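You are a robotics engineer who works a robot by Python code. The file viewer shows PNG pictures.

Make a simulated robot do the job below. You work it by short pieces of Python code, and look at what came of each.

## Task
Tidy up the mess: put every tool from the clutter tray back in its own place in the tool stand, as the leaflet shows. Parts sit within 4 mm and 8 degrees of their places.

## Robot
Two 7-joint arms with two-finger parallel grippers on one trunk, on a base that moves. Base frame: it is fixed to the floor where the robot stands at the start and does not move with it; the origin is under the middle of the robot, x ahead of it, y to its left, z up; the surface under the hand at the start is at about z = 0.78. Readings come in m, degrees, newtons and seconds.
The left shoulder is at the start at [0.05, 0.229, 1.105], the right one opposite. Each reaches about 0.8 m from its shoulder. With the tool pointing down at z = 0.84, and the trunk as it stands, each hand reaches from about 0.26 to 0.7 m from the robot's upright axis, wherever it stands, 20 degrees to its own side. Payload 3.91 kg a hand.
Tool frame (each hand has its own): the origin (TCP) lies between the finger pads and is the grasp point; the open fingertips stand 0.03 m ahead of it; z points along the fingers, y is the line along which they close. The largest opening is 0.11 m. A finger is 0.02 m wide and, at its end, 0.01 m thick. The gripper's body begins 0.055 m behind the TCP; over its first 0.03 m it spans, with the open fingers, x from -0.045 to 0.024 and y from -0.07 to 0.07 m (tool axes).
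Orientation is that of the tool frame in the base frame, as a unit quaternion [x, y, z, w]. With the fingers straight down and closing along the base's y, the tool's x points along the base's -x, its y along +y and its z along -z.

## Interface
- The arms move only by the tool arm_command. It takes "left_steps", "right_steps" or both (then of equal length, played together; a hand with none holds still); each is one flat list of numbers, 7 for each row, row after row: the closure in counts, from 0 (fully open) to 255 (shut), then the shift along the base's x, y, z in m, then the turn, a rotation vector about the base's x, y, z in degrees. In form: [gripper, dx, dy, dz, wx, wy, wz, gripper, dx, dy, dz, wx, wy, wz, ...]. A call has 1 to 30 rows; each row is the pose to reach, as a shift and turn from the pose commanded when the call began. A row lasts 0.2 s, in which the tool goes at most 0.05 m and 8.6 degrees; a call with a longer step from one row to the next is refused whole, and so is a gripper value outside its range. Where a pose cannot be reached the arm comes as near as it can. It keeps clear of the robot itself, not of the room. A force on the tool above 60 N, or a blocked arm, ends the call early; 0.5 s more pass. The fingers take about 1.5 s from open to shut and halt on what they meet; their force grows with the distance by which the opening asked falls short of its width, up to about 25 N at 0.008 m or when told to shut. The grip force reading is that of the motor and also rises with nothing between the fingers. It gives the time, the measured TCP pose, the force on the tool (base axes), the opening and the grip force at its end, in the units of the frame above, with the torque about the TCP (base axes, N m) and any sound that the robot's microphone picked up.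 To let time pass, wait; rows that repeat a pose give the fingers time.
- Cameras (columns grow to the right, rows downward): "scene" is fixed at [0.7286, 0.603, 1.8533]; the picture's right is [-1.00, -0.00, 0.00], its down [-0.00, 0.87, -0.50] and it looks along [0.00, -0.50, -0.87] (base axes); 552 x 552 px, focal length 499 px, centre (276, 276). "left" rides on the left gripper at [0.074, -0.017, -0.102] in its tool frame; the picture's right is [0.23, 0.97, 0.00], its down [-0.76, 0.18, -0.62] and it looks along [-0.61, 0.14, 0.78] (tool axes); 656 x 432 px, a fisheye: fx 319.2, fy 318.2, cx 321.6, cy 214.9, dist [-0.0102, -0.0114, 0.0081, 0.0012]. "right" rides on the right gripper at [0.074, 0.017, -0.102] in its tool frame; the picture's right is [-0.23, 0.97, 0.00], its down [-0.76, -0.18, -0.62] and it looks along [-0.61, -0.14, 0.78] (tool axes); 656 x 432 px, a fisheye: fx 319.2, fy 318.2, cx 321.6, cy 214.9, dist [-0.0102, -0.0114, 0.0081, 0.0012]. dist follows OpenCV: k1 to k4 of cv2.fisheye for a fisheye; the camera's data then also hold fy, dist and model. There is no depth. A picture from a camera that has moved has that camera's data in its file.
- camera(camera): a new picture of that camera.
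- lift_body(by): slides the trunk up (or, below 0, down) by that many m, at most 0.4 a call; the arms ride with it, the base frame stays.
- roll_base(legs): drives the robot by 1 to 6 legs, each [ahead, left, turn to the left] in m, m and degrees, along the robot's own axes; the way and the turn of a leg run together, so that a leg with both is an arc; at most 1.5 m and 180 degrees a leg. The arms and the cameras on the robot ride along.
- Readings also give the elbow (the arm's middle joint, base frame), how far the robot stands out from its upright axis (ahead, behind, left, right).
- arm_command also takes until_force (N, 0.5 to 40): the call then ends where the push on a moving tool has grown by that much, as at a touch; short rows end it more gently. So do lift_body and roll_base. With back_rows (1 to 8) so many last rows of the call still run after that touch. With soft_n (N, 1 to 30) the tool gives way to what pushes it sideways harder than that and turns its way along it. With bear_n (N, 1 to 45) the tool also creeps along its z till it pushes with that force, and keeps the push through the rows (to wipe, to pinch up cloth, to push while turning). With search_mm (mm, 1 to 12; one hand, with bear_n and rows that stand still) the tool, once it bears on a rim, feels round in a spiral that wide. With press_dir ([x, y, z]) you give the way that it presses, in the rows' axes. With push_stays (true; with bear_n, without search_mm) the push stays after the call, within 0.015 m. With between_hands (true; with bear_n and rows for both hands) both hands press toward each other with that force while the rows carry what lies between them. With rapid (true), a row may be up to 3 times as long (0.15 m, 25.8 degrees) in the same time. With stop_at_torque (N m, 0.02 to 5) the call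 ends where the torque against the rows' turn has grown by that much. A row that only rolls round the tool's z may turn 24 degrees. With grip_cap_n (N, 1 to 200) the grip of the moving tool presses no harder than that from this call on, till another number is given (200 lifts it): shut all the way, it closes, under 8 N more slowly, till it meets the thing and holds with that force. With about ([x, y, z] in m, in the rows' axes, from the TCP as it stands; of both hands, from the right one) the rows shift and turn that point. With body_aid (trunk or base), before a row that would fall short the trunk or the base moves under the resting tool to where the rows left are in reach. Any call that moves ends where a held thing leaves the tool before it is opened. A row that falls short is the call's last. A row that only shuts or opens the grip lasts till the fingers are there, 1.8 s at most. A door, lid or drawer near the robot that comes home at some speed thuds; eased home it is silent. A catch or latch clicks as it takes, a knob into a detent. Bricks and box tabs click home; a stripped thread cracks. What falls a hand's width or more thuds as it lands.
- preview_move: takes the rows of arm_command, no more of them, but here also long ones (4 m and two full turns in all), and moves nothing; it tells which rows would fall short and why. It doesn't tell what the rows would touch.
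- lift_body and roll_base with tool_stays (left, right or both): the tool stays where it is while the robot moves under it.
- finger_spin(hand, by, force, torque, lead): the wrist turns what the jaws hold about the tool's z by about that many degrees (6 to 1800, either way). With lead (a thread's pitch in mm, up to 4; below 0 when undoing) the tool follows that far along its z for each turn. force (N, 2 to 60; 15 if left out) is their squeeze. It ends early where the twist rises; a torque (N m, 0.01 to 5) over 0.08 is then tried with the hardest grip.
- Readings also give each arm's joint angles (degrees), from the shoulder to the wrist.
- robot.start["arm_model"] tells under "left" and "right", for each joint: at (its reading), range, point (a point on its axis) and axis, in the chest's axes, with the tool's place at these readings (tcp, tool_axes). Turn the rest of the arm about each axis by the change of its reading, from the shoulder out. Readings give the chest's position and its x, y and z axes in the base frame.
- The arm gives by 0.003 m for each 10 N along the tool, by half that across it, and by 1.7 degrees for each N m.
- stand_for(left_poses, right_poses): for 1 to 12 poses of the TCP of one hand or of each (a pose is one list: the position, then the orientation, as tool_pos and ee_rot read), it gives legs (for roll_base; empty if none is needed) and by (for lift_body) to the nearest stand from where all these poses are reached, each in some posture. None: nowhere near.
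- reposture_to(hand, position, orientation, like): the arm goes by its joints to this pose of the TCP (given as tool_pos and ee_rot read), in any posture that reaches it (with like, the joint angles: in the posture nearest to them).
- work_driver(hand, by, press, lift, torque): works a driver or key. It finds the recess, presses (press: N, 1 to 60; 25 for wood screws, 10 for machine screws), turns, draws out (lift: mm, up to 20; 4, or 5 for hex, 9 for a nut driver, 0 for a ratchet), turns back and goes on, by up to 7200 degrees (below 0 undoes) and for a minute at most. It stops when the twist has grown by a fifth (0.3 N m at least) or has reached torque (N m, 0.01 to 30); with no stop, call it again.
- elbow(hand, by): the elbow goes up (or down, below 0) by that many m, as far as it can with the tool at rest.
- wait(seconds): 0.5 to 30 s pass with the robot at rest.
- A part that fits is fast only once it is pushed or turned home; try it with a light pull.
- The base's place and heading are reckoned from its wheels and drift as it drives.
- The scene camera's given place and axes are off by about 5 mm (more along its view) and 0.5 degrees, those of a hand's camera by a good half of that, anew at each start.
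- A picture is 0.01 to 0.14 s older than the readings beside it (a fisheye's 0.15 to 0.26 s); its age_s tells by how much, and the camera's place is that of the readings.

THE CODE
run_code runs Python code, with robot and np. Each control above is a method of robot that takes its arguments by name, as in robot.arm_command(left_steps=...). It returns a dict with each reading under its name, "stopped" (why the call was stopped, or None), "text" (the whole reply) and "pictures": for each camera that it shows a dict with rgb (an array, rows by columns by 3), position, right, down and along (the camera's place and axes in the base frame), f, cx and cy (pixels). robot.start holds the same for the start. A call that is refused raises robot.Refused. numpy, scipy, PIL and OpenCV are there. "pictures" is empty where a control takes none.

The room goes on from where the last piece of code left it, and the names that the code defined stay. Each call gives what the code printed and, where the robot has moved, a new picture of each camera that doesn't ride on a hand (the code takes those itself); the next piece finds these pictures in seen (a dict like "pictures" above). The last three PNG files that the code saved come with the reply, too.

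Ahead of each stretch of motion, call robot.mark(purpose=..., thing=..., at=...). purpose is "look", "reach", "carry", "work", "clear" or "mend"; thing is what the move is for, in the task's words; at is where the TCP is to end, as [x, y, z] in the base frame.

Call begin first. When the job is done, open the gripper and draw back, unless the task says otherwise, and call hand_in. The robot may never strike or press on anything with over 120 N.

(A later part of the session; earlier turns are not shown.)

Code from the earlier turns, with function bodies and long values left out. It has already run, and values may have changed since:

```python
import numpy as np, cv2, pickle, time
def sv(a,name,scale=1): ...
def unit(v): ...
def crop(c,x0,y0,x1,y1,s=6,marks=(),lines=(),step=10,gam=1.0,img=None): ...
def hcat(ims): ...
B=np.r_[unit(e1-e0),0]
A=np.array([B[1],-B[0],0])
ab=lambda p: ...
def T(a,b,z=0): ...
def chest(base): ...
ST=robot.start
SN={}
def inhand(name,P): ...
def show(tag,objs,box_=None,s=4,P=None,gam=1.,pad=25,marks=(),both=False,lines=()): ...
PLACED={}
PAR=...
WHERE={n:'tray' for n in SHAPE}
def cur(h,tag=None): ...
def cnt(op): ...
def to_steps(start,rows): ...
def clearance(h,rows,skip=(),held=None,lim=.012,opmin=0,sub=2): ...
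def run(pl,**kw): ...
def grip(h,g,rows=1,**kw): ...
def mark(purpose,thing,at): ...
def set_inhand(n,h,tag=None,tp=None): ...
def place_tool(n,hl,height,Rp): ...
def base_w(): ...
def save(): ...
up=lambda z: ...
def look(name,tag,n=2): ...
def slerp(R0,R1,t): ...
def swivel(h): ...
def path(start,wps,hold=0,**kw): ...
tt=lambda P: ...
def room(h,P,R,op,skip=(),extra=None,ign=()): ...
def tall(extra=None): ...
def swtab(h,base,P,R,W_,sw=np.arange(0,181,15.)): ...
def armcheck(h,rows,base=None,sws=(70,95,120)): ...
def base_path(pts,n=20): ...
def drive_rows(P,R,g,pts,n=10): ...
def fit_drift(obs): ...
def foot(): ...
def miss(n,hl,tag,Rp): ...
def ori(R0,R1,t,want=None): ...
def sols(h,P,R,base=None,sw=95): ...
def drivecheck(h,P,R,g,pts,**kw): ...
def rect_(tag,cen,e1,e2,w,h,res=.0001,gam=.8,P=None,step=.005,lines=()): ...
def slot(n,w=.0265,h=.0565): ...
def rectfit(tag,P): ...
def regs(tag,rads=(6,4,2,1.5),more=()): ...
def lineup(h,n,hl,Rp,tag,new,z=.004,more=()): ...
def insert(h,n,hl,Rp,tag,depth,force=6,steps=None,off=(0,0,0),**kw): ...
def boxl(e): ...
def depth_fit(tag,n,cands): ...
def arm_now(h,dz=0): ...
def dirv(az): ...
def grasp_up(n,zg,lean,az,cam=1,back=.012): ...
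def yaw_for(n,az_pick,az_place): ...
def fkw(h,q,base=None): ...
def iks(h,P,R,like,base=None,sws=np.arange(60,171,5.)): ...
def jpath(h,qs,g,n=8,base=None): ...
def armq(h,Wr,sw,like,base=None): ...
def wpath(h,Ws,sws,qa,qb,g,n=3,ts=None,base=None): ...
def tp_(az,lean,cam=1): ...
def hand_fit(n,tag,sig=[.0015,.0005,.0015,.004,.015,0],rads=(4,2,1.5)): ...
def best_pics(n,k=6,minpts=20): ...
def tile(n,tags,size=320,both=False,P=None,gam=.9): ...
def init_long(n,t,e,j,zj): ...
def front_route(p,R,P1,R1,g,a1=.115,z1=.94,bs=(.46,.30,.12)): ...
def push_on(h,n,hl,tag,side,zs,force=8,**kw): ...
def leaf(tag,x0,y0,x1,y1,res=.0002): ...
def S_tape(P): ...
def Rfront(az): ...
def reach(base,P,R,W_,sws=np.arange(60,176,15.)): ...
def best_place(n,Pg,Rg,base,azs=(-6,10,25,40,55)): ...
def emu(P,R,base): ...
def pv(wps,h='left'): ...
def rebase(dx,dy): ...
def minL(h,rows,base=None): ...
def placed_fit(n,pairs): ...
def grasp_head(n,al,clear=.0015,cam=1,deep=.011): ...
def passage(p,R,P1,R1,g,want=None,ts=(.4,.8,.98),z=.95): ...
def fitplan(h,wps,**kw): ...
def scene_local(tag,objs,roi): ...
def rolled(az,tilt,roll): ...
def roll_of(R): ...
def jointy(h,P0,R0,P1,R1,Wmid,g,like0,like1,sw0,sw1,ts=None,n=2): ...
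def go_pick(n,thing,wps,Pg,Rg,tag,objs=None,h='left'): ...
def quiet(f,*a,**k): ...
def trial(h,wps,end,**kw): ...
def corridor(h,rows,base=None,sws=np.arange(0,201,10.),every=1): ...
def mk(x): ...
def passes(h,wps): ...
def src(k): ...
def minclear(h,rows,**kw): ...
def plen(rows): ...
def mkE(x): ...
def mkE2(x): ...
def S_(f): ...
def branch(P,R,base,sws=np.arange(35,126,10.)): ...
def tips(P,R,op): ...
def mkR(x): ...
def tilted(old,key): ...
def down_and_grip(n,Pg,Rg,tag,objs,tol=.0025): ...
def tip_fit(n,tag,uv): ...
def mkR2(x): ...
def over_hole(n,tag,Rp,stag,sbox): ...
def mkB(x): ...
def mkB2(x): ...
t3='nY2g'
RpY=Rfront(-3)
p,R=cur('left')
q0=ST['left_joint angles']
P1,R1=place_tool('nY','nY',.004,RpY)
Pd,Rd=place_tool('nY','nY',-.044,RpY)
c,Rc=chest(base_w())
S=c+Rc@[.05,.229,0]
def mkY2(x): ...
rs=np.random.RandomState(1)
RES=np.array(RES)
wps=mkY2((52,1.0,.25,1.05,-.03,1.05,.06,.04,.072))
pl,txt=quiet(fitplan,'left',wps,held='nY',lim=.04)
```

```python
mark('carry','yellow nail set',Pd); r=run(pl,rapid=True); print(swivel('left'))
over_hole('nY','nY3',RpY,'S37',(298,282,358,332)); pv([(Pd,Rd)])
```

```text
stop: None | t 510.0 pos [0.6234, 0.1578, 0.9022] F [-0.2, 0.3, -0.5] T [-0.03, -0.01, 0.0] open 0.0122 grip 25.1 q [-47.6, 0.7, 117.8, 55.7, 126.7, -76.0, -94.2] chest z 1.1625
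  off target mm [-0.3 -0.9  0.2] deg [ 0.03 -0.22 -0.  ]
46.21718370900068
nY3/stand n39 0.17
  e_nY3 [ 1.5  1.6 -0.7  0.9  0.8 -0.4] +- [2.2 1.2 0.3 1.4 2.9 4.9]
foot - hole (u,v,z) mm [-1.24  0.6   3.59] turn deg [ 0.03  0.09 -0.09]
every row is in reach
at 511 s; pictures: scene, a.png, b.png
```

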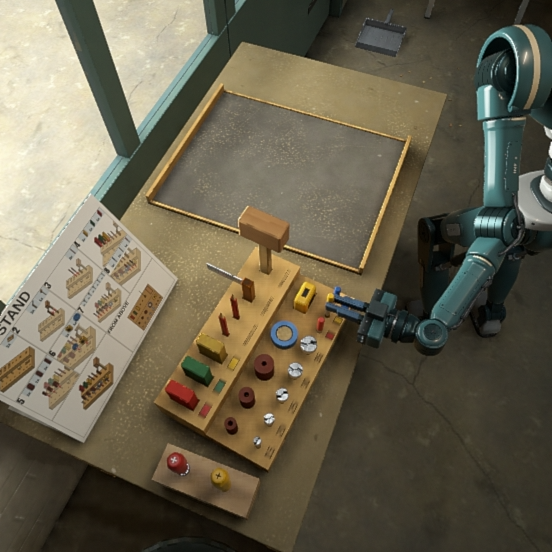

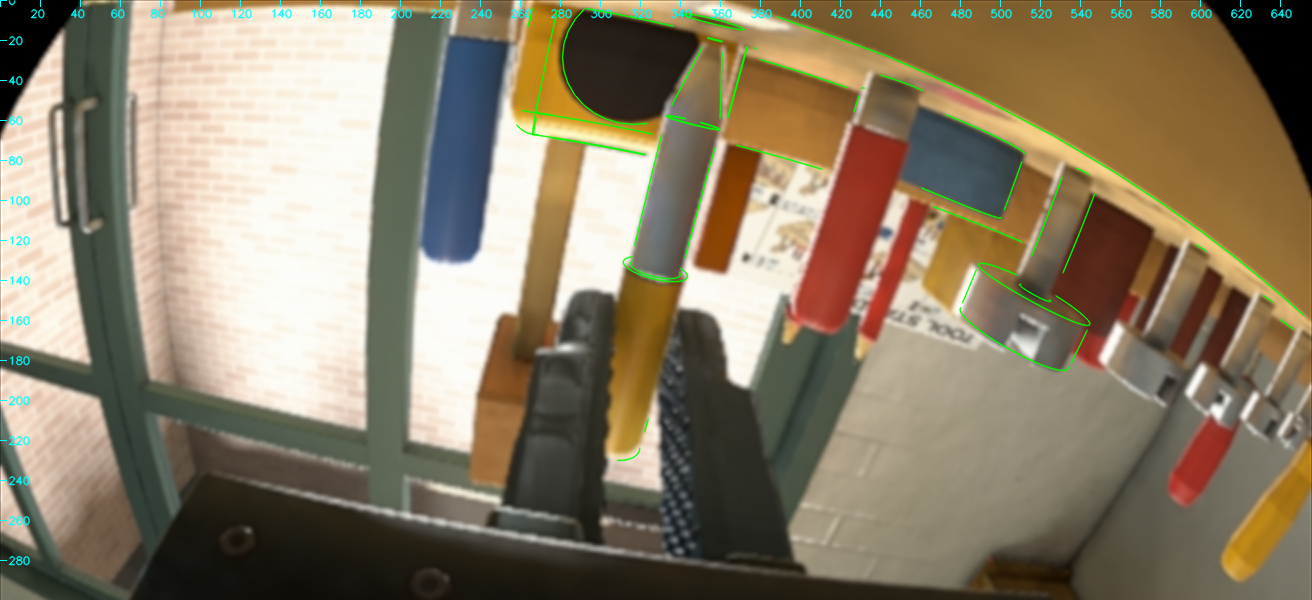

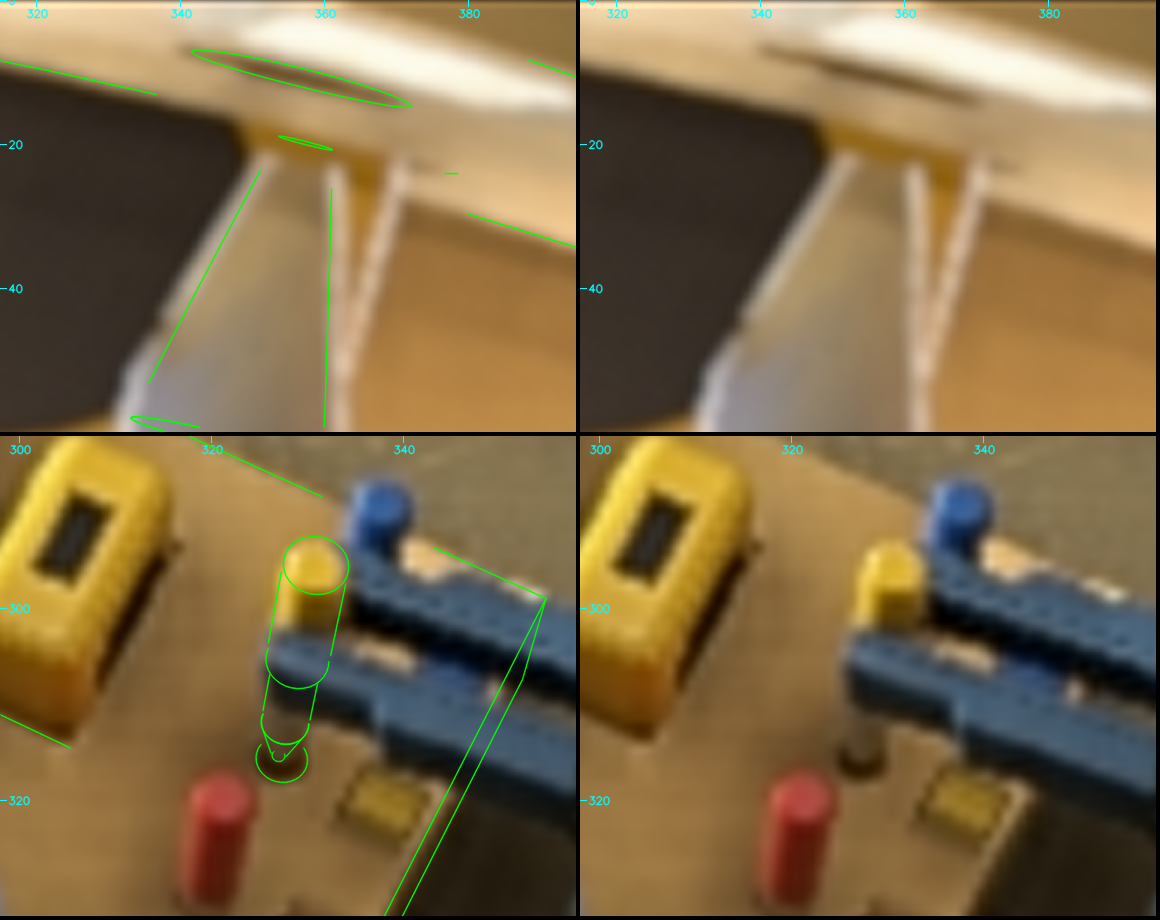

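```python
regs('nY3',rads=(4,3,2,1.5),more=['nR','nB','roll']); dd=miss('nY','nY','nY3',RpY)
steps=[.001,-.003,-.007,-.011,-.015,-.019,-.023,-.027,-.031,-.034,-.037,-.039,-.041,-.043,-.045,-.047]
if np.abs(np.asarray(dd)[:2]).max()<(.0025 if np.abs(dd).max()<.1 else 2.5):
    r=insert('left','nY','nY',RpY,'nY3',.04,force=7,steps=steps); print(r['stopped'])
    look('left','nY4',3); PAR['e_nY4']=PAR['e_nY3'].copy(); regs('nY4',rads=(6,4,3,2,1.5),more=['nR','nB']); dd=miss('nY','nY','nY4',RpY); sv(show('nY4',['stand','nY','nB','nR','tape'],(0,0,656,300),2),'a.png')
```

```text
nY3/stand n41 0.16; nY3/nR n41 0.44; nY3/nB n18 0.27; nY3/roll n22 0.20
  e_nY3 [ 1.6  2.3 -0.6  0.4  1.5 -8.9] +- [0.2 0.2 0.1 1.3 2.  2.2]
foot - hole (u,v,z) mm [-1.63  0.31  3.65] turn deg [ 0.    0.05 -0.57]
clear: all over 8 mm (7 rows)
stop: stopped in row 16 (left hand): the force on the tool changed by as much as was asked; the  | t 514.3 pos [0.6228, 0.1564, 0.8592] F [-0.9, 0.2, 0.7] T [0.0, 0.01, 0.01] open 0.0122 grip 25.4 q [-45.5, 3.6, 117.7, 46.4, 126.3, -78.6, -101.7] chest z 1.1624
  off target mm [-0.9 -2.3  8.2] deg [-0.05 -0.29  0.41]
foot height mm -38.7
stopped in row 16 (left hand): the force on the tool changed by as much as was asked; the commanded pose now lies on the row's line, as far along as the tool got
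nY4/stand n21 0.16; nY4/nR n24 0.33; nY4/nB n30 0.31
  e_nY4 [ 0.5  3.1 -1.3 -0.2  2.9 -0.1] +- [0.2 0.2 0.1 2.1 3.  3.8]
foot - hole (u,v,z) mm [ -0.7   -0.71 -39.75] turn deg [ 0.27 -0.    0.43]
at 514 s; pictures: scene, a.png
```

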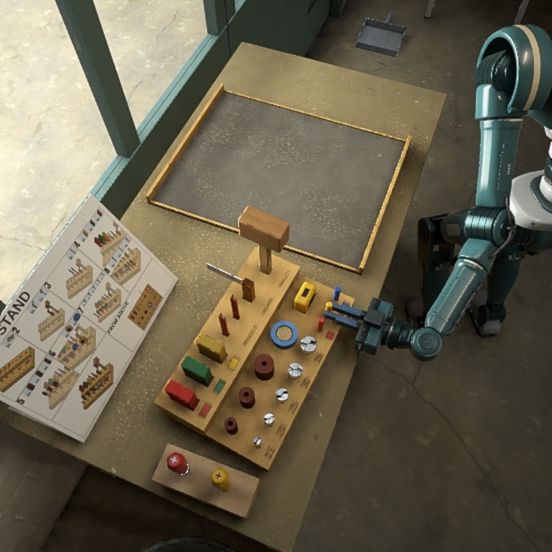

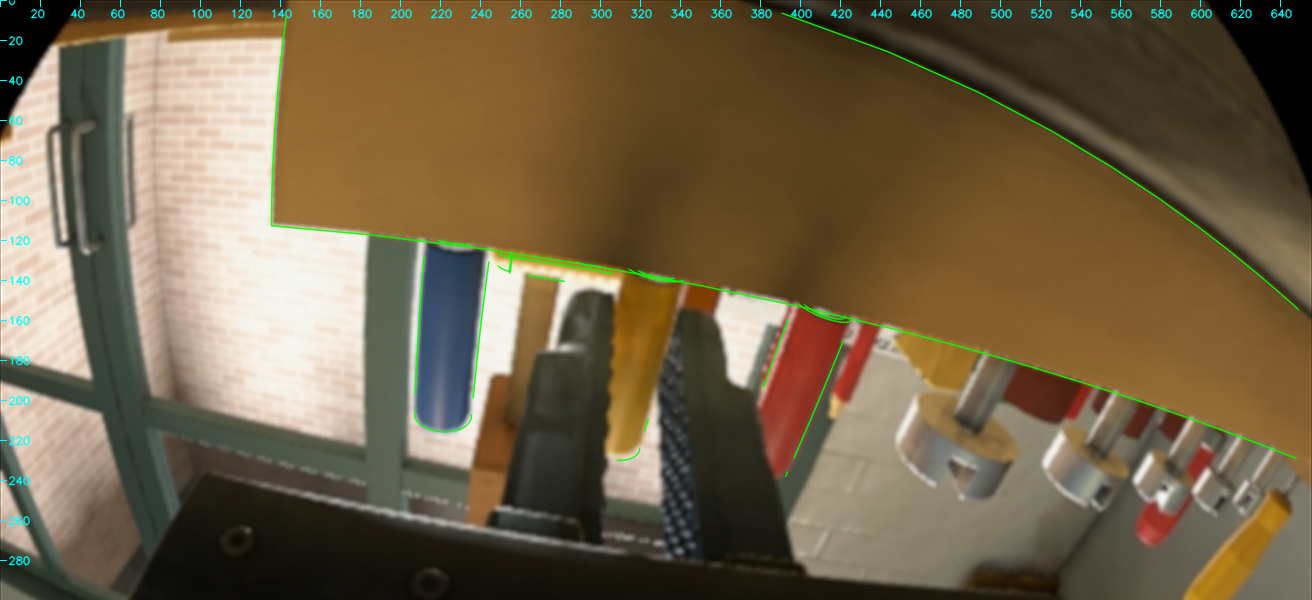

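```python
WHERE['nY']='stand'; PLACED['nY']=('nY',.0397,RpY)
p,R=cur('left'); back=-unit(R[:,2]*[1,1,0]); g=cnt(.024); Rf=rolled(8,60,180)
def mkF(Pf,Rf): return [(p+back*.04+up(.02),R,g,.7),(p+back*.07+up(.05),slerp(R,Rf,.35),cnt(.05)),(Pf,Rf,0)]
wps=mkF(T(-.05,.33,.98),Rf); s=(p,R,g); rows=[(p,R,g)]*2+path(s,wps,hold=1)
clearance('left',rows,lim=.03); print(robot.preview_move(left_steps=to_steps(s,rows))['text']); minL('left',rows); armcheck('left',rows,sws=(30,45,60,75))
print([round(.11*(1-x[2]/255)*1e3) for x in rows],[round(ab(x[0])[0],3) for x in rows])
WHERE['nY']='left'
```

```text
clear: fing-nY 2.6@3, fing-nB 9.6@4, fing-nR 14.4@3, fing-stand 20.8@1, cam-table 28.5@1 (12 rows)
every row is in reach
shoulder-wrist 0.472..0.571 (row 11)
arm room by swivel (30, 45, 60, 75) [114. 114. 114. 114.] rows [1 1 1 1] swivel now 45
[24, 24, 24, 24, 27, 39, 57, 79, 98, 108, 110, 110] [np.float64(0.071), np.float64(0.071), np.float64(0.069), np.float64(0.059), np.float64(0.04), np.float64(0.017), np.float64(-0.003), np.float64(-0.024), np.float64(-0.04), np.float64(-0.048), np.float64(-0.05), np.float64(-0.05)]
at 514 s; pictures: scene
```

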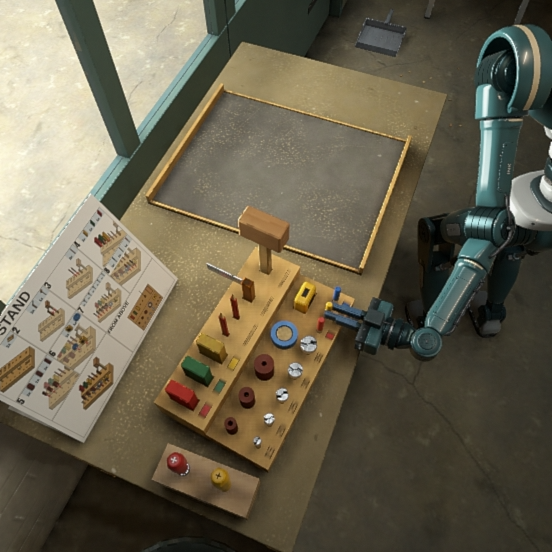

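```python
mark('clear','yellow nail set',wps[-1][0])
r=run(dict(h='left',rows=rows[1:],start=s)); WHERE['nY']='stand'; save()
look('left','F1',5); look('scene','SF',8)
regs('F1',rads=(6,4,3,2,1.5))
sv(SN['F1']['rgb'],'a.png',2); sv(crop(SN['SF'],140,190,380,530,s=4,step=20),'b.png')
```

```text
stop: None | t 516.9 pos [0.5035, 0.1871, 0.9784] F [-0.1, 0.5, -0.1] T [0.01, -0.02, 0.0] open 0.1099 grip 0.0 q [-54.0, -18.5, 127.6, 85.1, 104.6, -77.4, -61.4] chest z 1.1624
  off target mm [-0.7  1.1 -1.6] deg [0.26 0.24 0.37]
F1/stand n185 0.22
  e_F1 [ 0.4  2.6  0.5 -0.4  0.6 -0.9] +- [0.5 0.9 0.6 1.3 1.7 2.3]
at 517 s; pictures: scene, a.png, b.png
```

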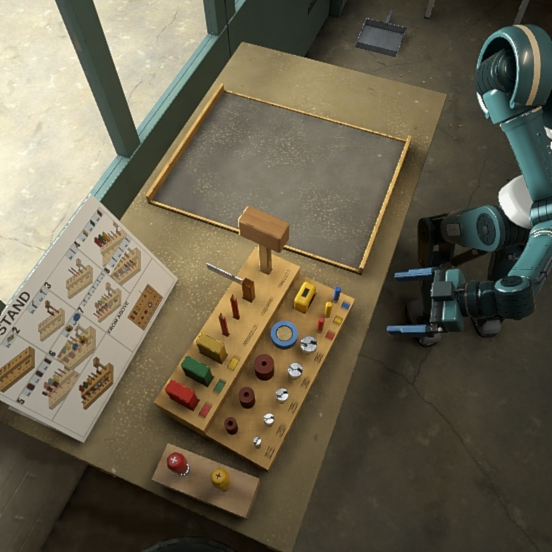

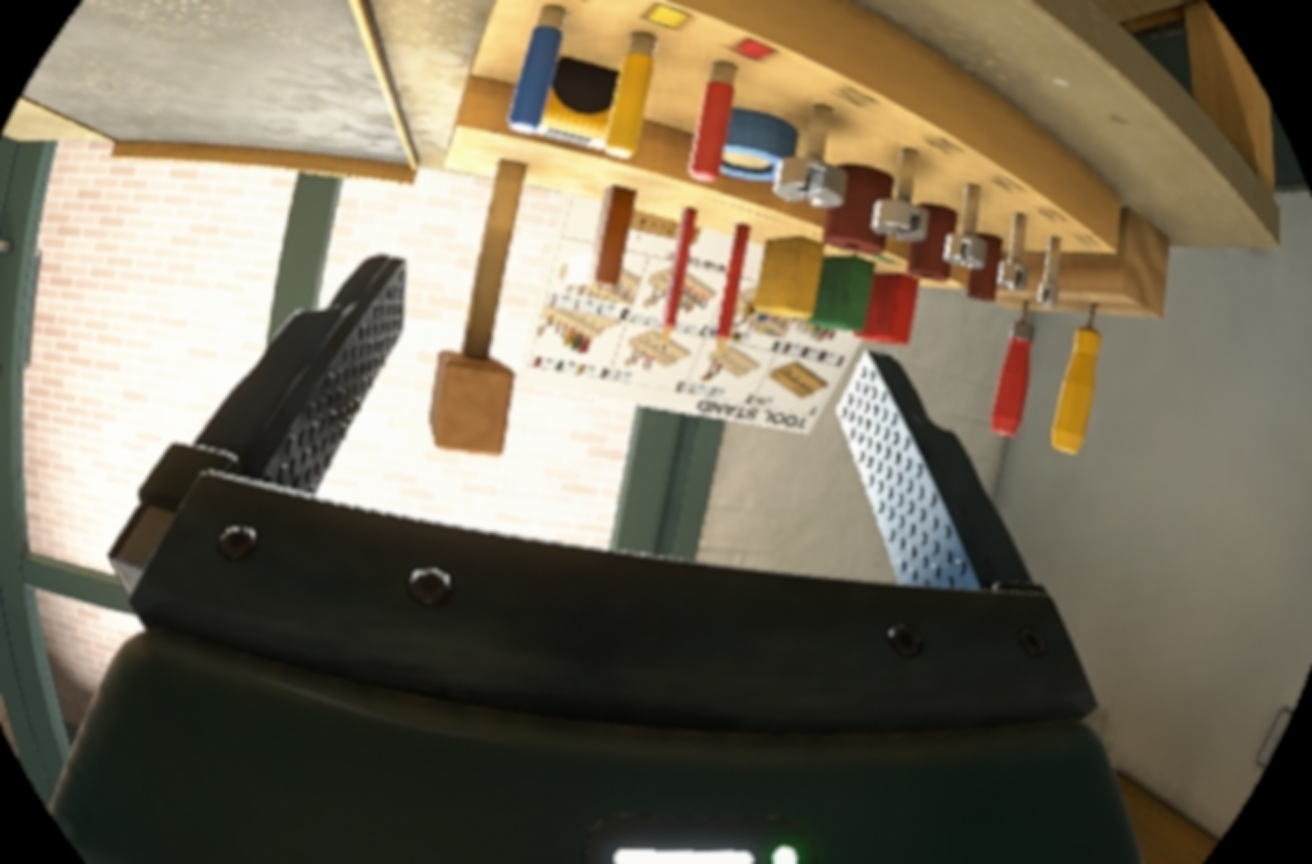

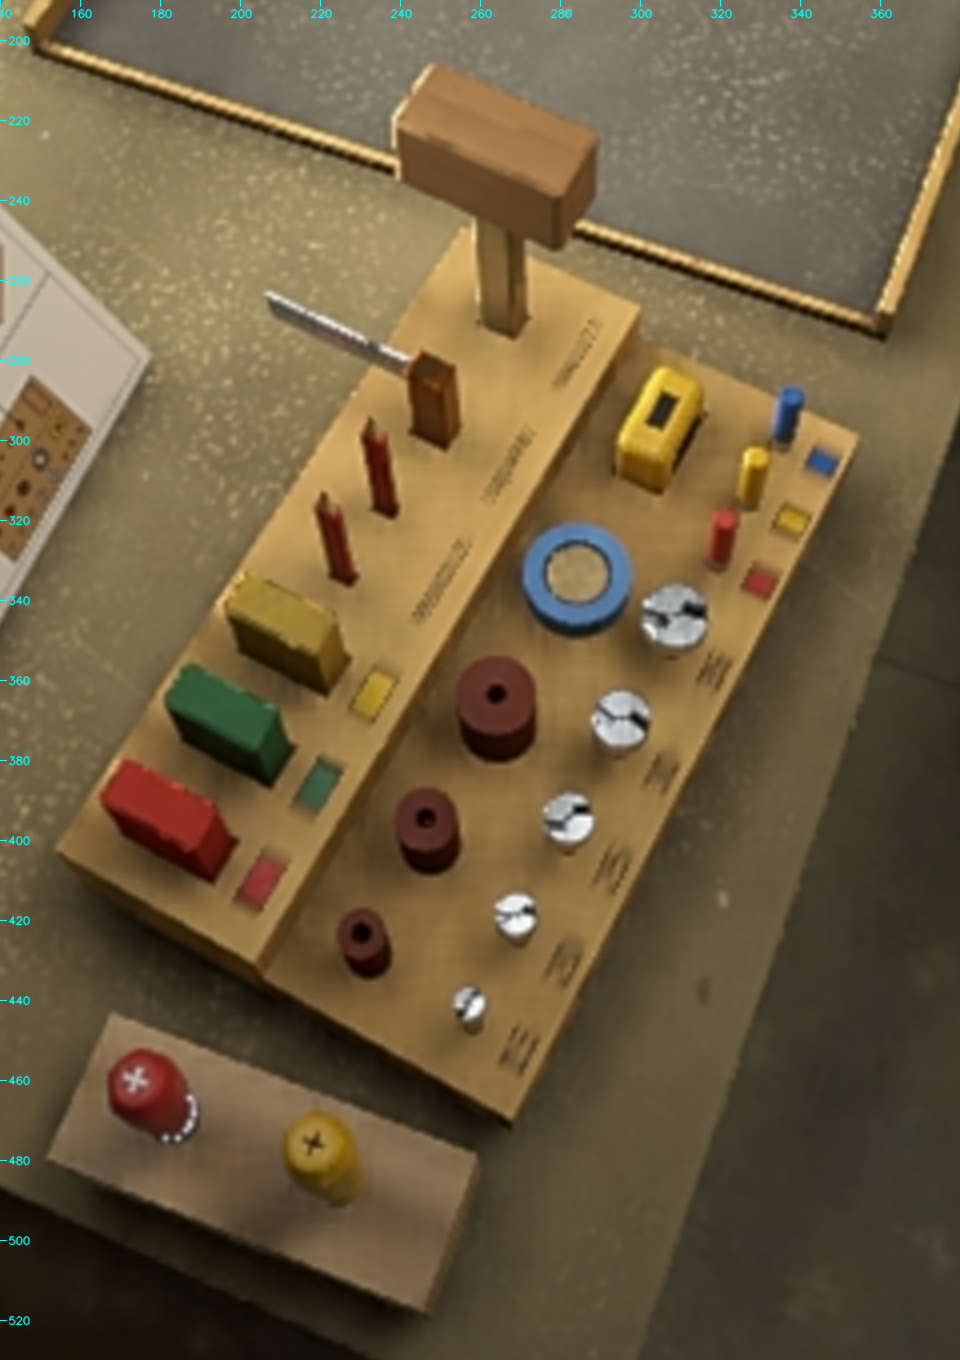

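```python
print({k:v for k,v in WHERE.items()})
for n in PLACED:
    try:
        _,t=quiet(placed_fit,n,['F1','SF']); print(t.strip(),'| set',round(PLACED[n][1]*1e3,1),PLACED[n][0])
    except Exception as e: print(n,'ERR',e)
a0=SN['S0']['rgb'].astype(float); a1=SN['SF']['rgb'].astype(float)
sv(hcat([a0.astype(np.uint8),a1.astype(np.uint8),np.clip(np.abs(a1*a0.mean()/a1.mean()-a0)*3,0,255).astype(np.uint8)]),'a.png')
sv(show('F1',['stand']+list(PLACED),(200,0,580,240),3.4)[::-1,::-1].copy(),'b.png')
sv(hcat([leaf('SF',0,0,.4192,.2972,res=.0004)]),'c.png')
```

```text
{'stand': 'tray', 'tray': 'tray', 'square': 'stand', 'mallet': 'stand', 'penN': 'stand', 'penF': 'stand', 'yel': 'stand', 'grn': 'stand', 'red': 'stand', 'nB': 'stand', 'nY': 'stand', 'nR': 'stand', 'bitA': 'stand', 'bitB': 'stand', 'bitC': 'stand', 'bitD': 'stand', 'bitE': 'stand', 'dS': 'stand', 'dM': 'stand', 'dL': 'stand', 'roll': 'stand', 'tape': 'stand'}
square depth 50.7 tilt [0.9 0. ] | set 50.0 square
mallet depth 64.0 tilt [-0.1  0.2] | set 65.0 mallet
penN depth 60.3 tilt [0.3 1.1] | set 60.5 pen2
penF depth 59.7 tilt [0.6 0.2] | set 60.5 pen1
yel depth 38.6 tilt [-0.   0.1] | set 39.5 yel
grn depth 39.2 tilt [-0.2  0. ] | set 40.0 grn
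red depth 39.5 tilt [-0.2  0.3] | set 40.0 red
dL depth -0.6 tilt [-0.6  0.6] | set 0.0 dL
dM depth -2.3 tilt [-0.3 -0.7] | set 0.0 dM
dS depth -1.7 tilt [-0.1 -0.8] | set 0.0 dS
tape depth 19.3 tilt [-0.4  1. ] | set 20.0 tape
roll depth -0.7 tilt [ 0.3 -1.6] | set 0.0 roll
bitB depth 32.8 tilt [-0.3  0.5] | set 34.0 b5
bitA depth 33.5 tilt [-0.3  0.1] | set 34.0 b1
bitD depth 32.5 tilt [-0.3 -0.1] | set 34.0 b2
bitE depth 32.7 tilt [0.2 0. ] | set 34.0 b4
bitC depth 33.0 tilt [-0.   0.2] | set 34.0 b3
nR depth 38.3 tilt [0.4 1. ] | set 38.5 nR
nB depth 38.2 tilt [0.3 0.5] | set 40.3 nB
nY depth 38.5 tilt [-0.7 -0.2] | set 39.7 nY
at 517 s; pictures: a.png, b.png, c.png
```

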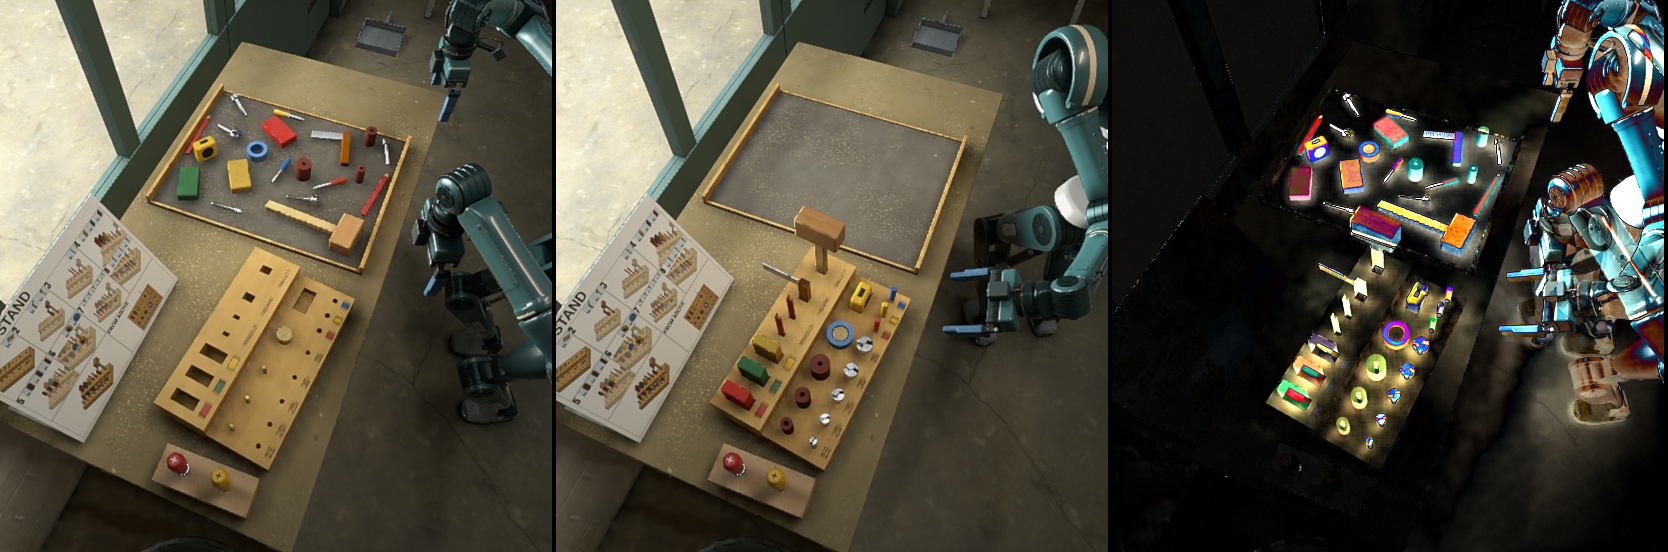

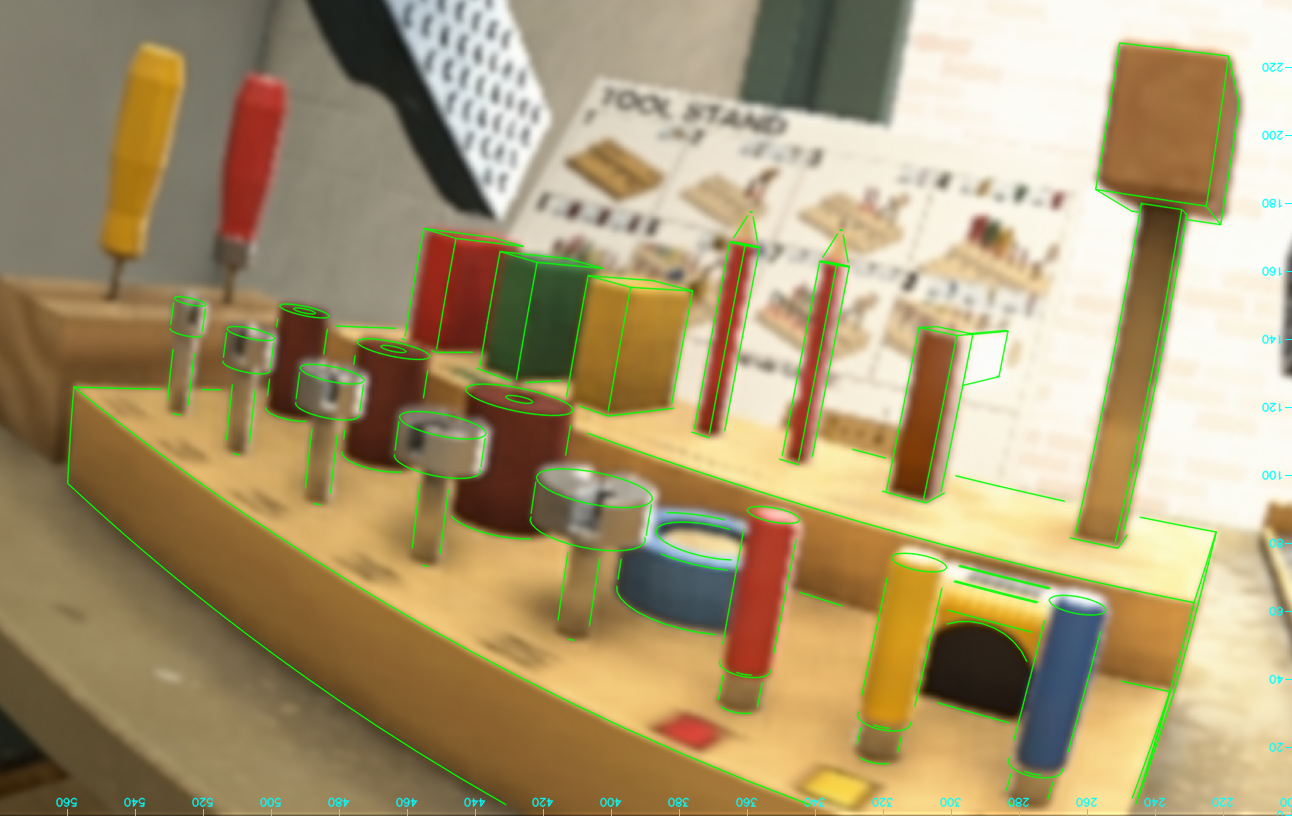

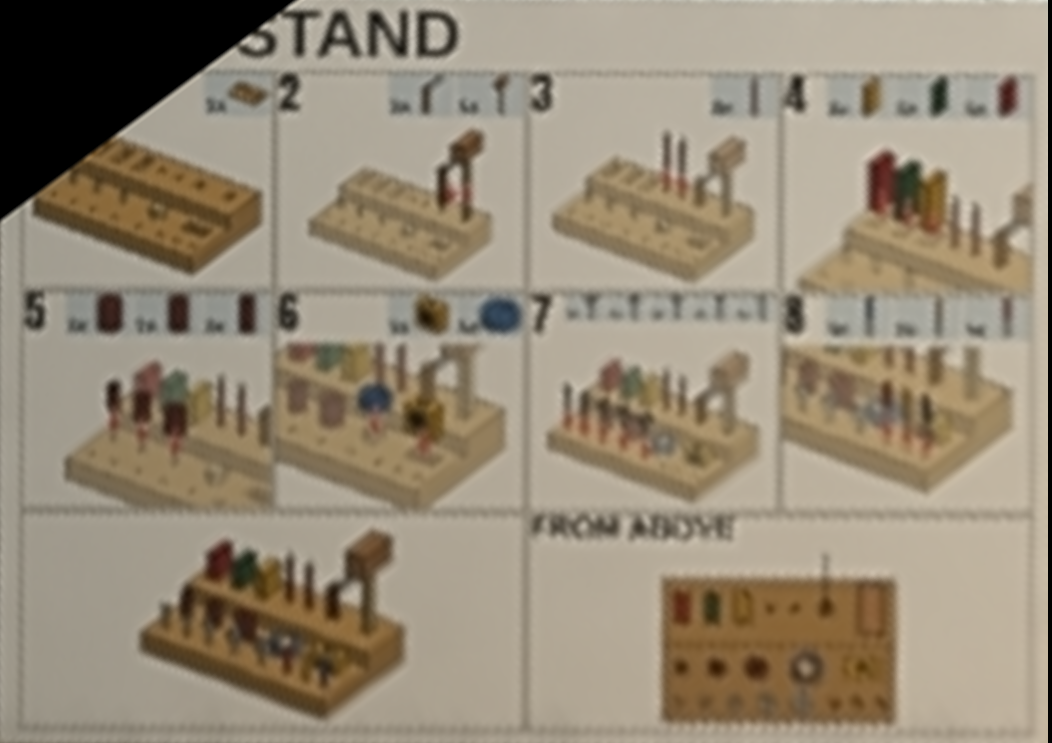

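Request:
hand_in()

```text
Handed in.
```

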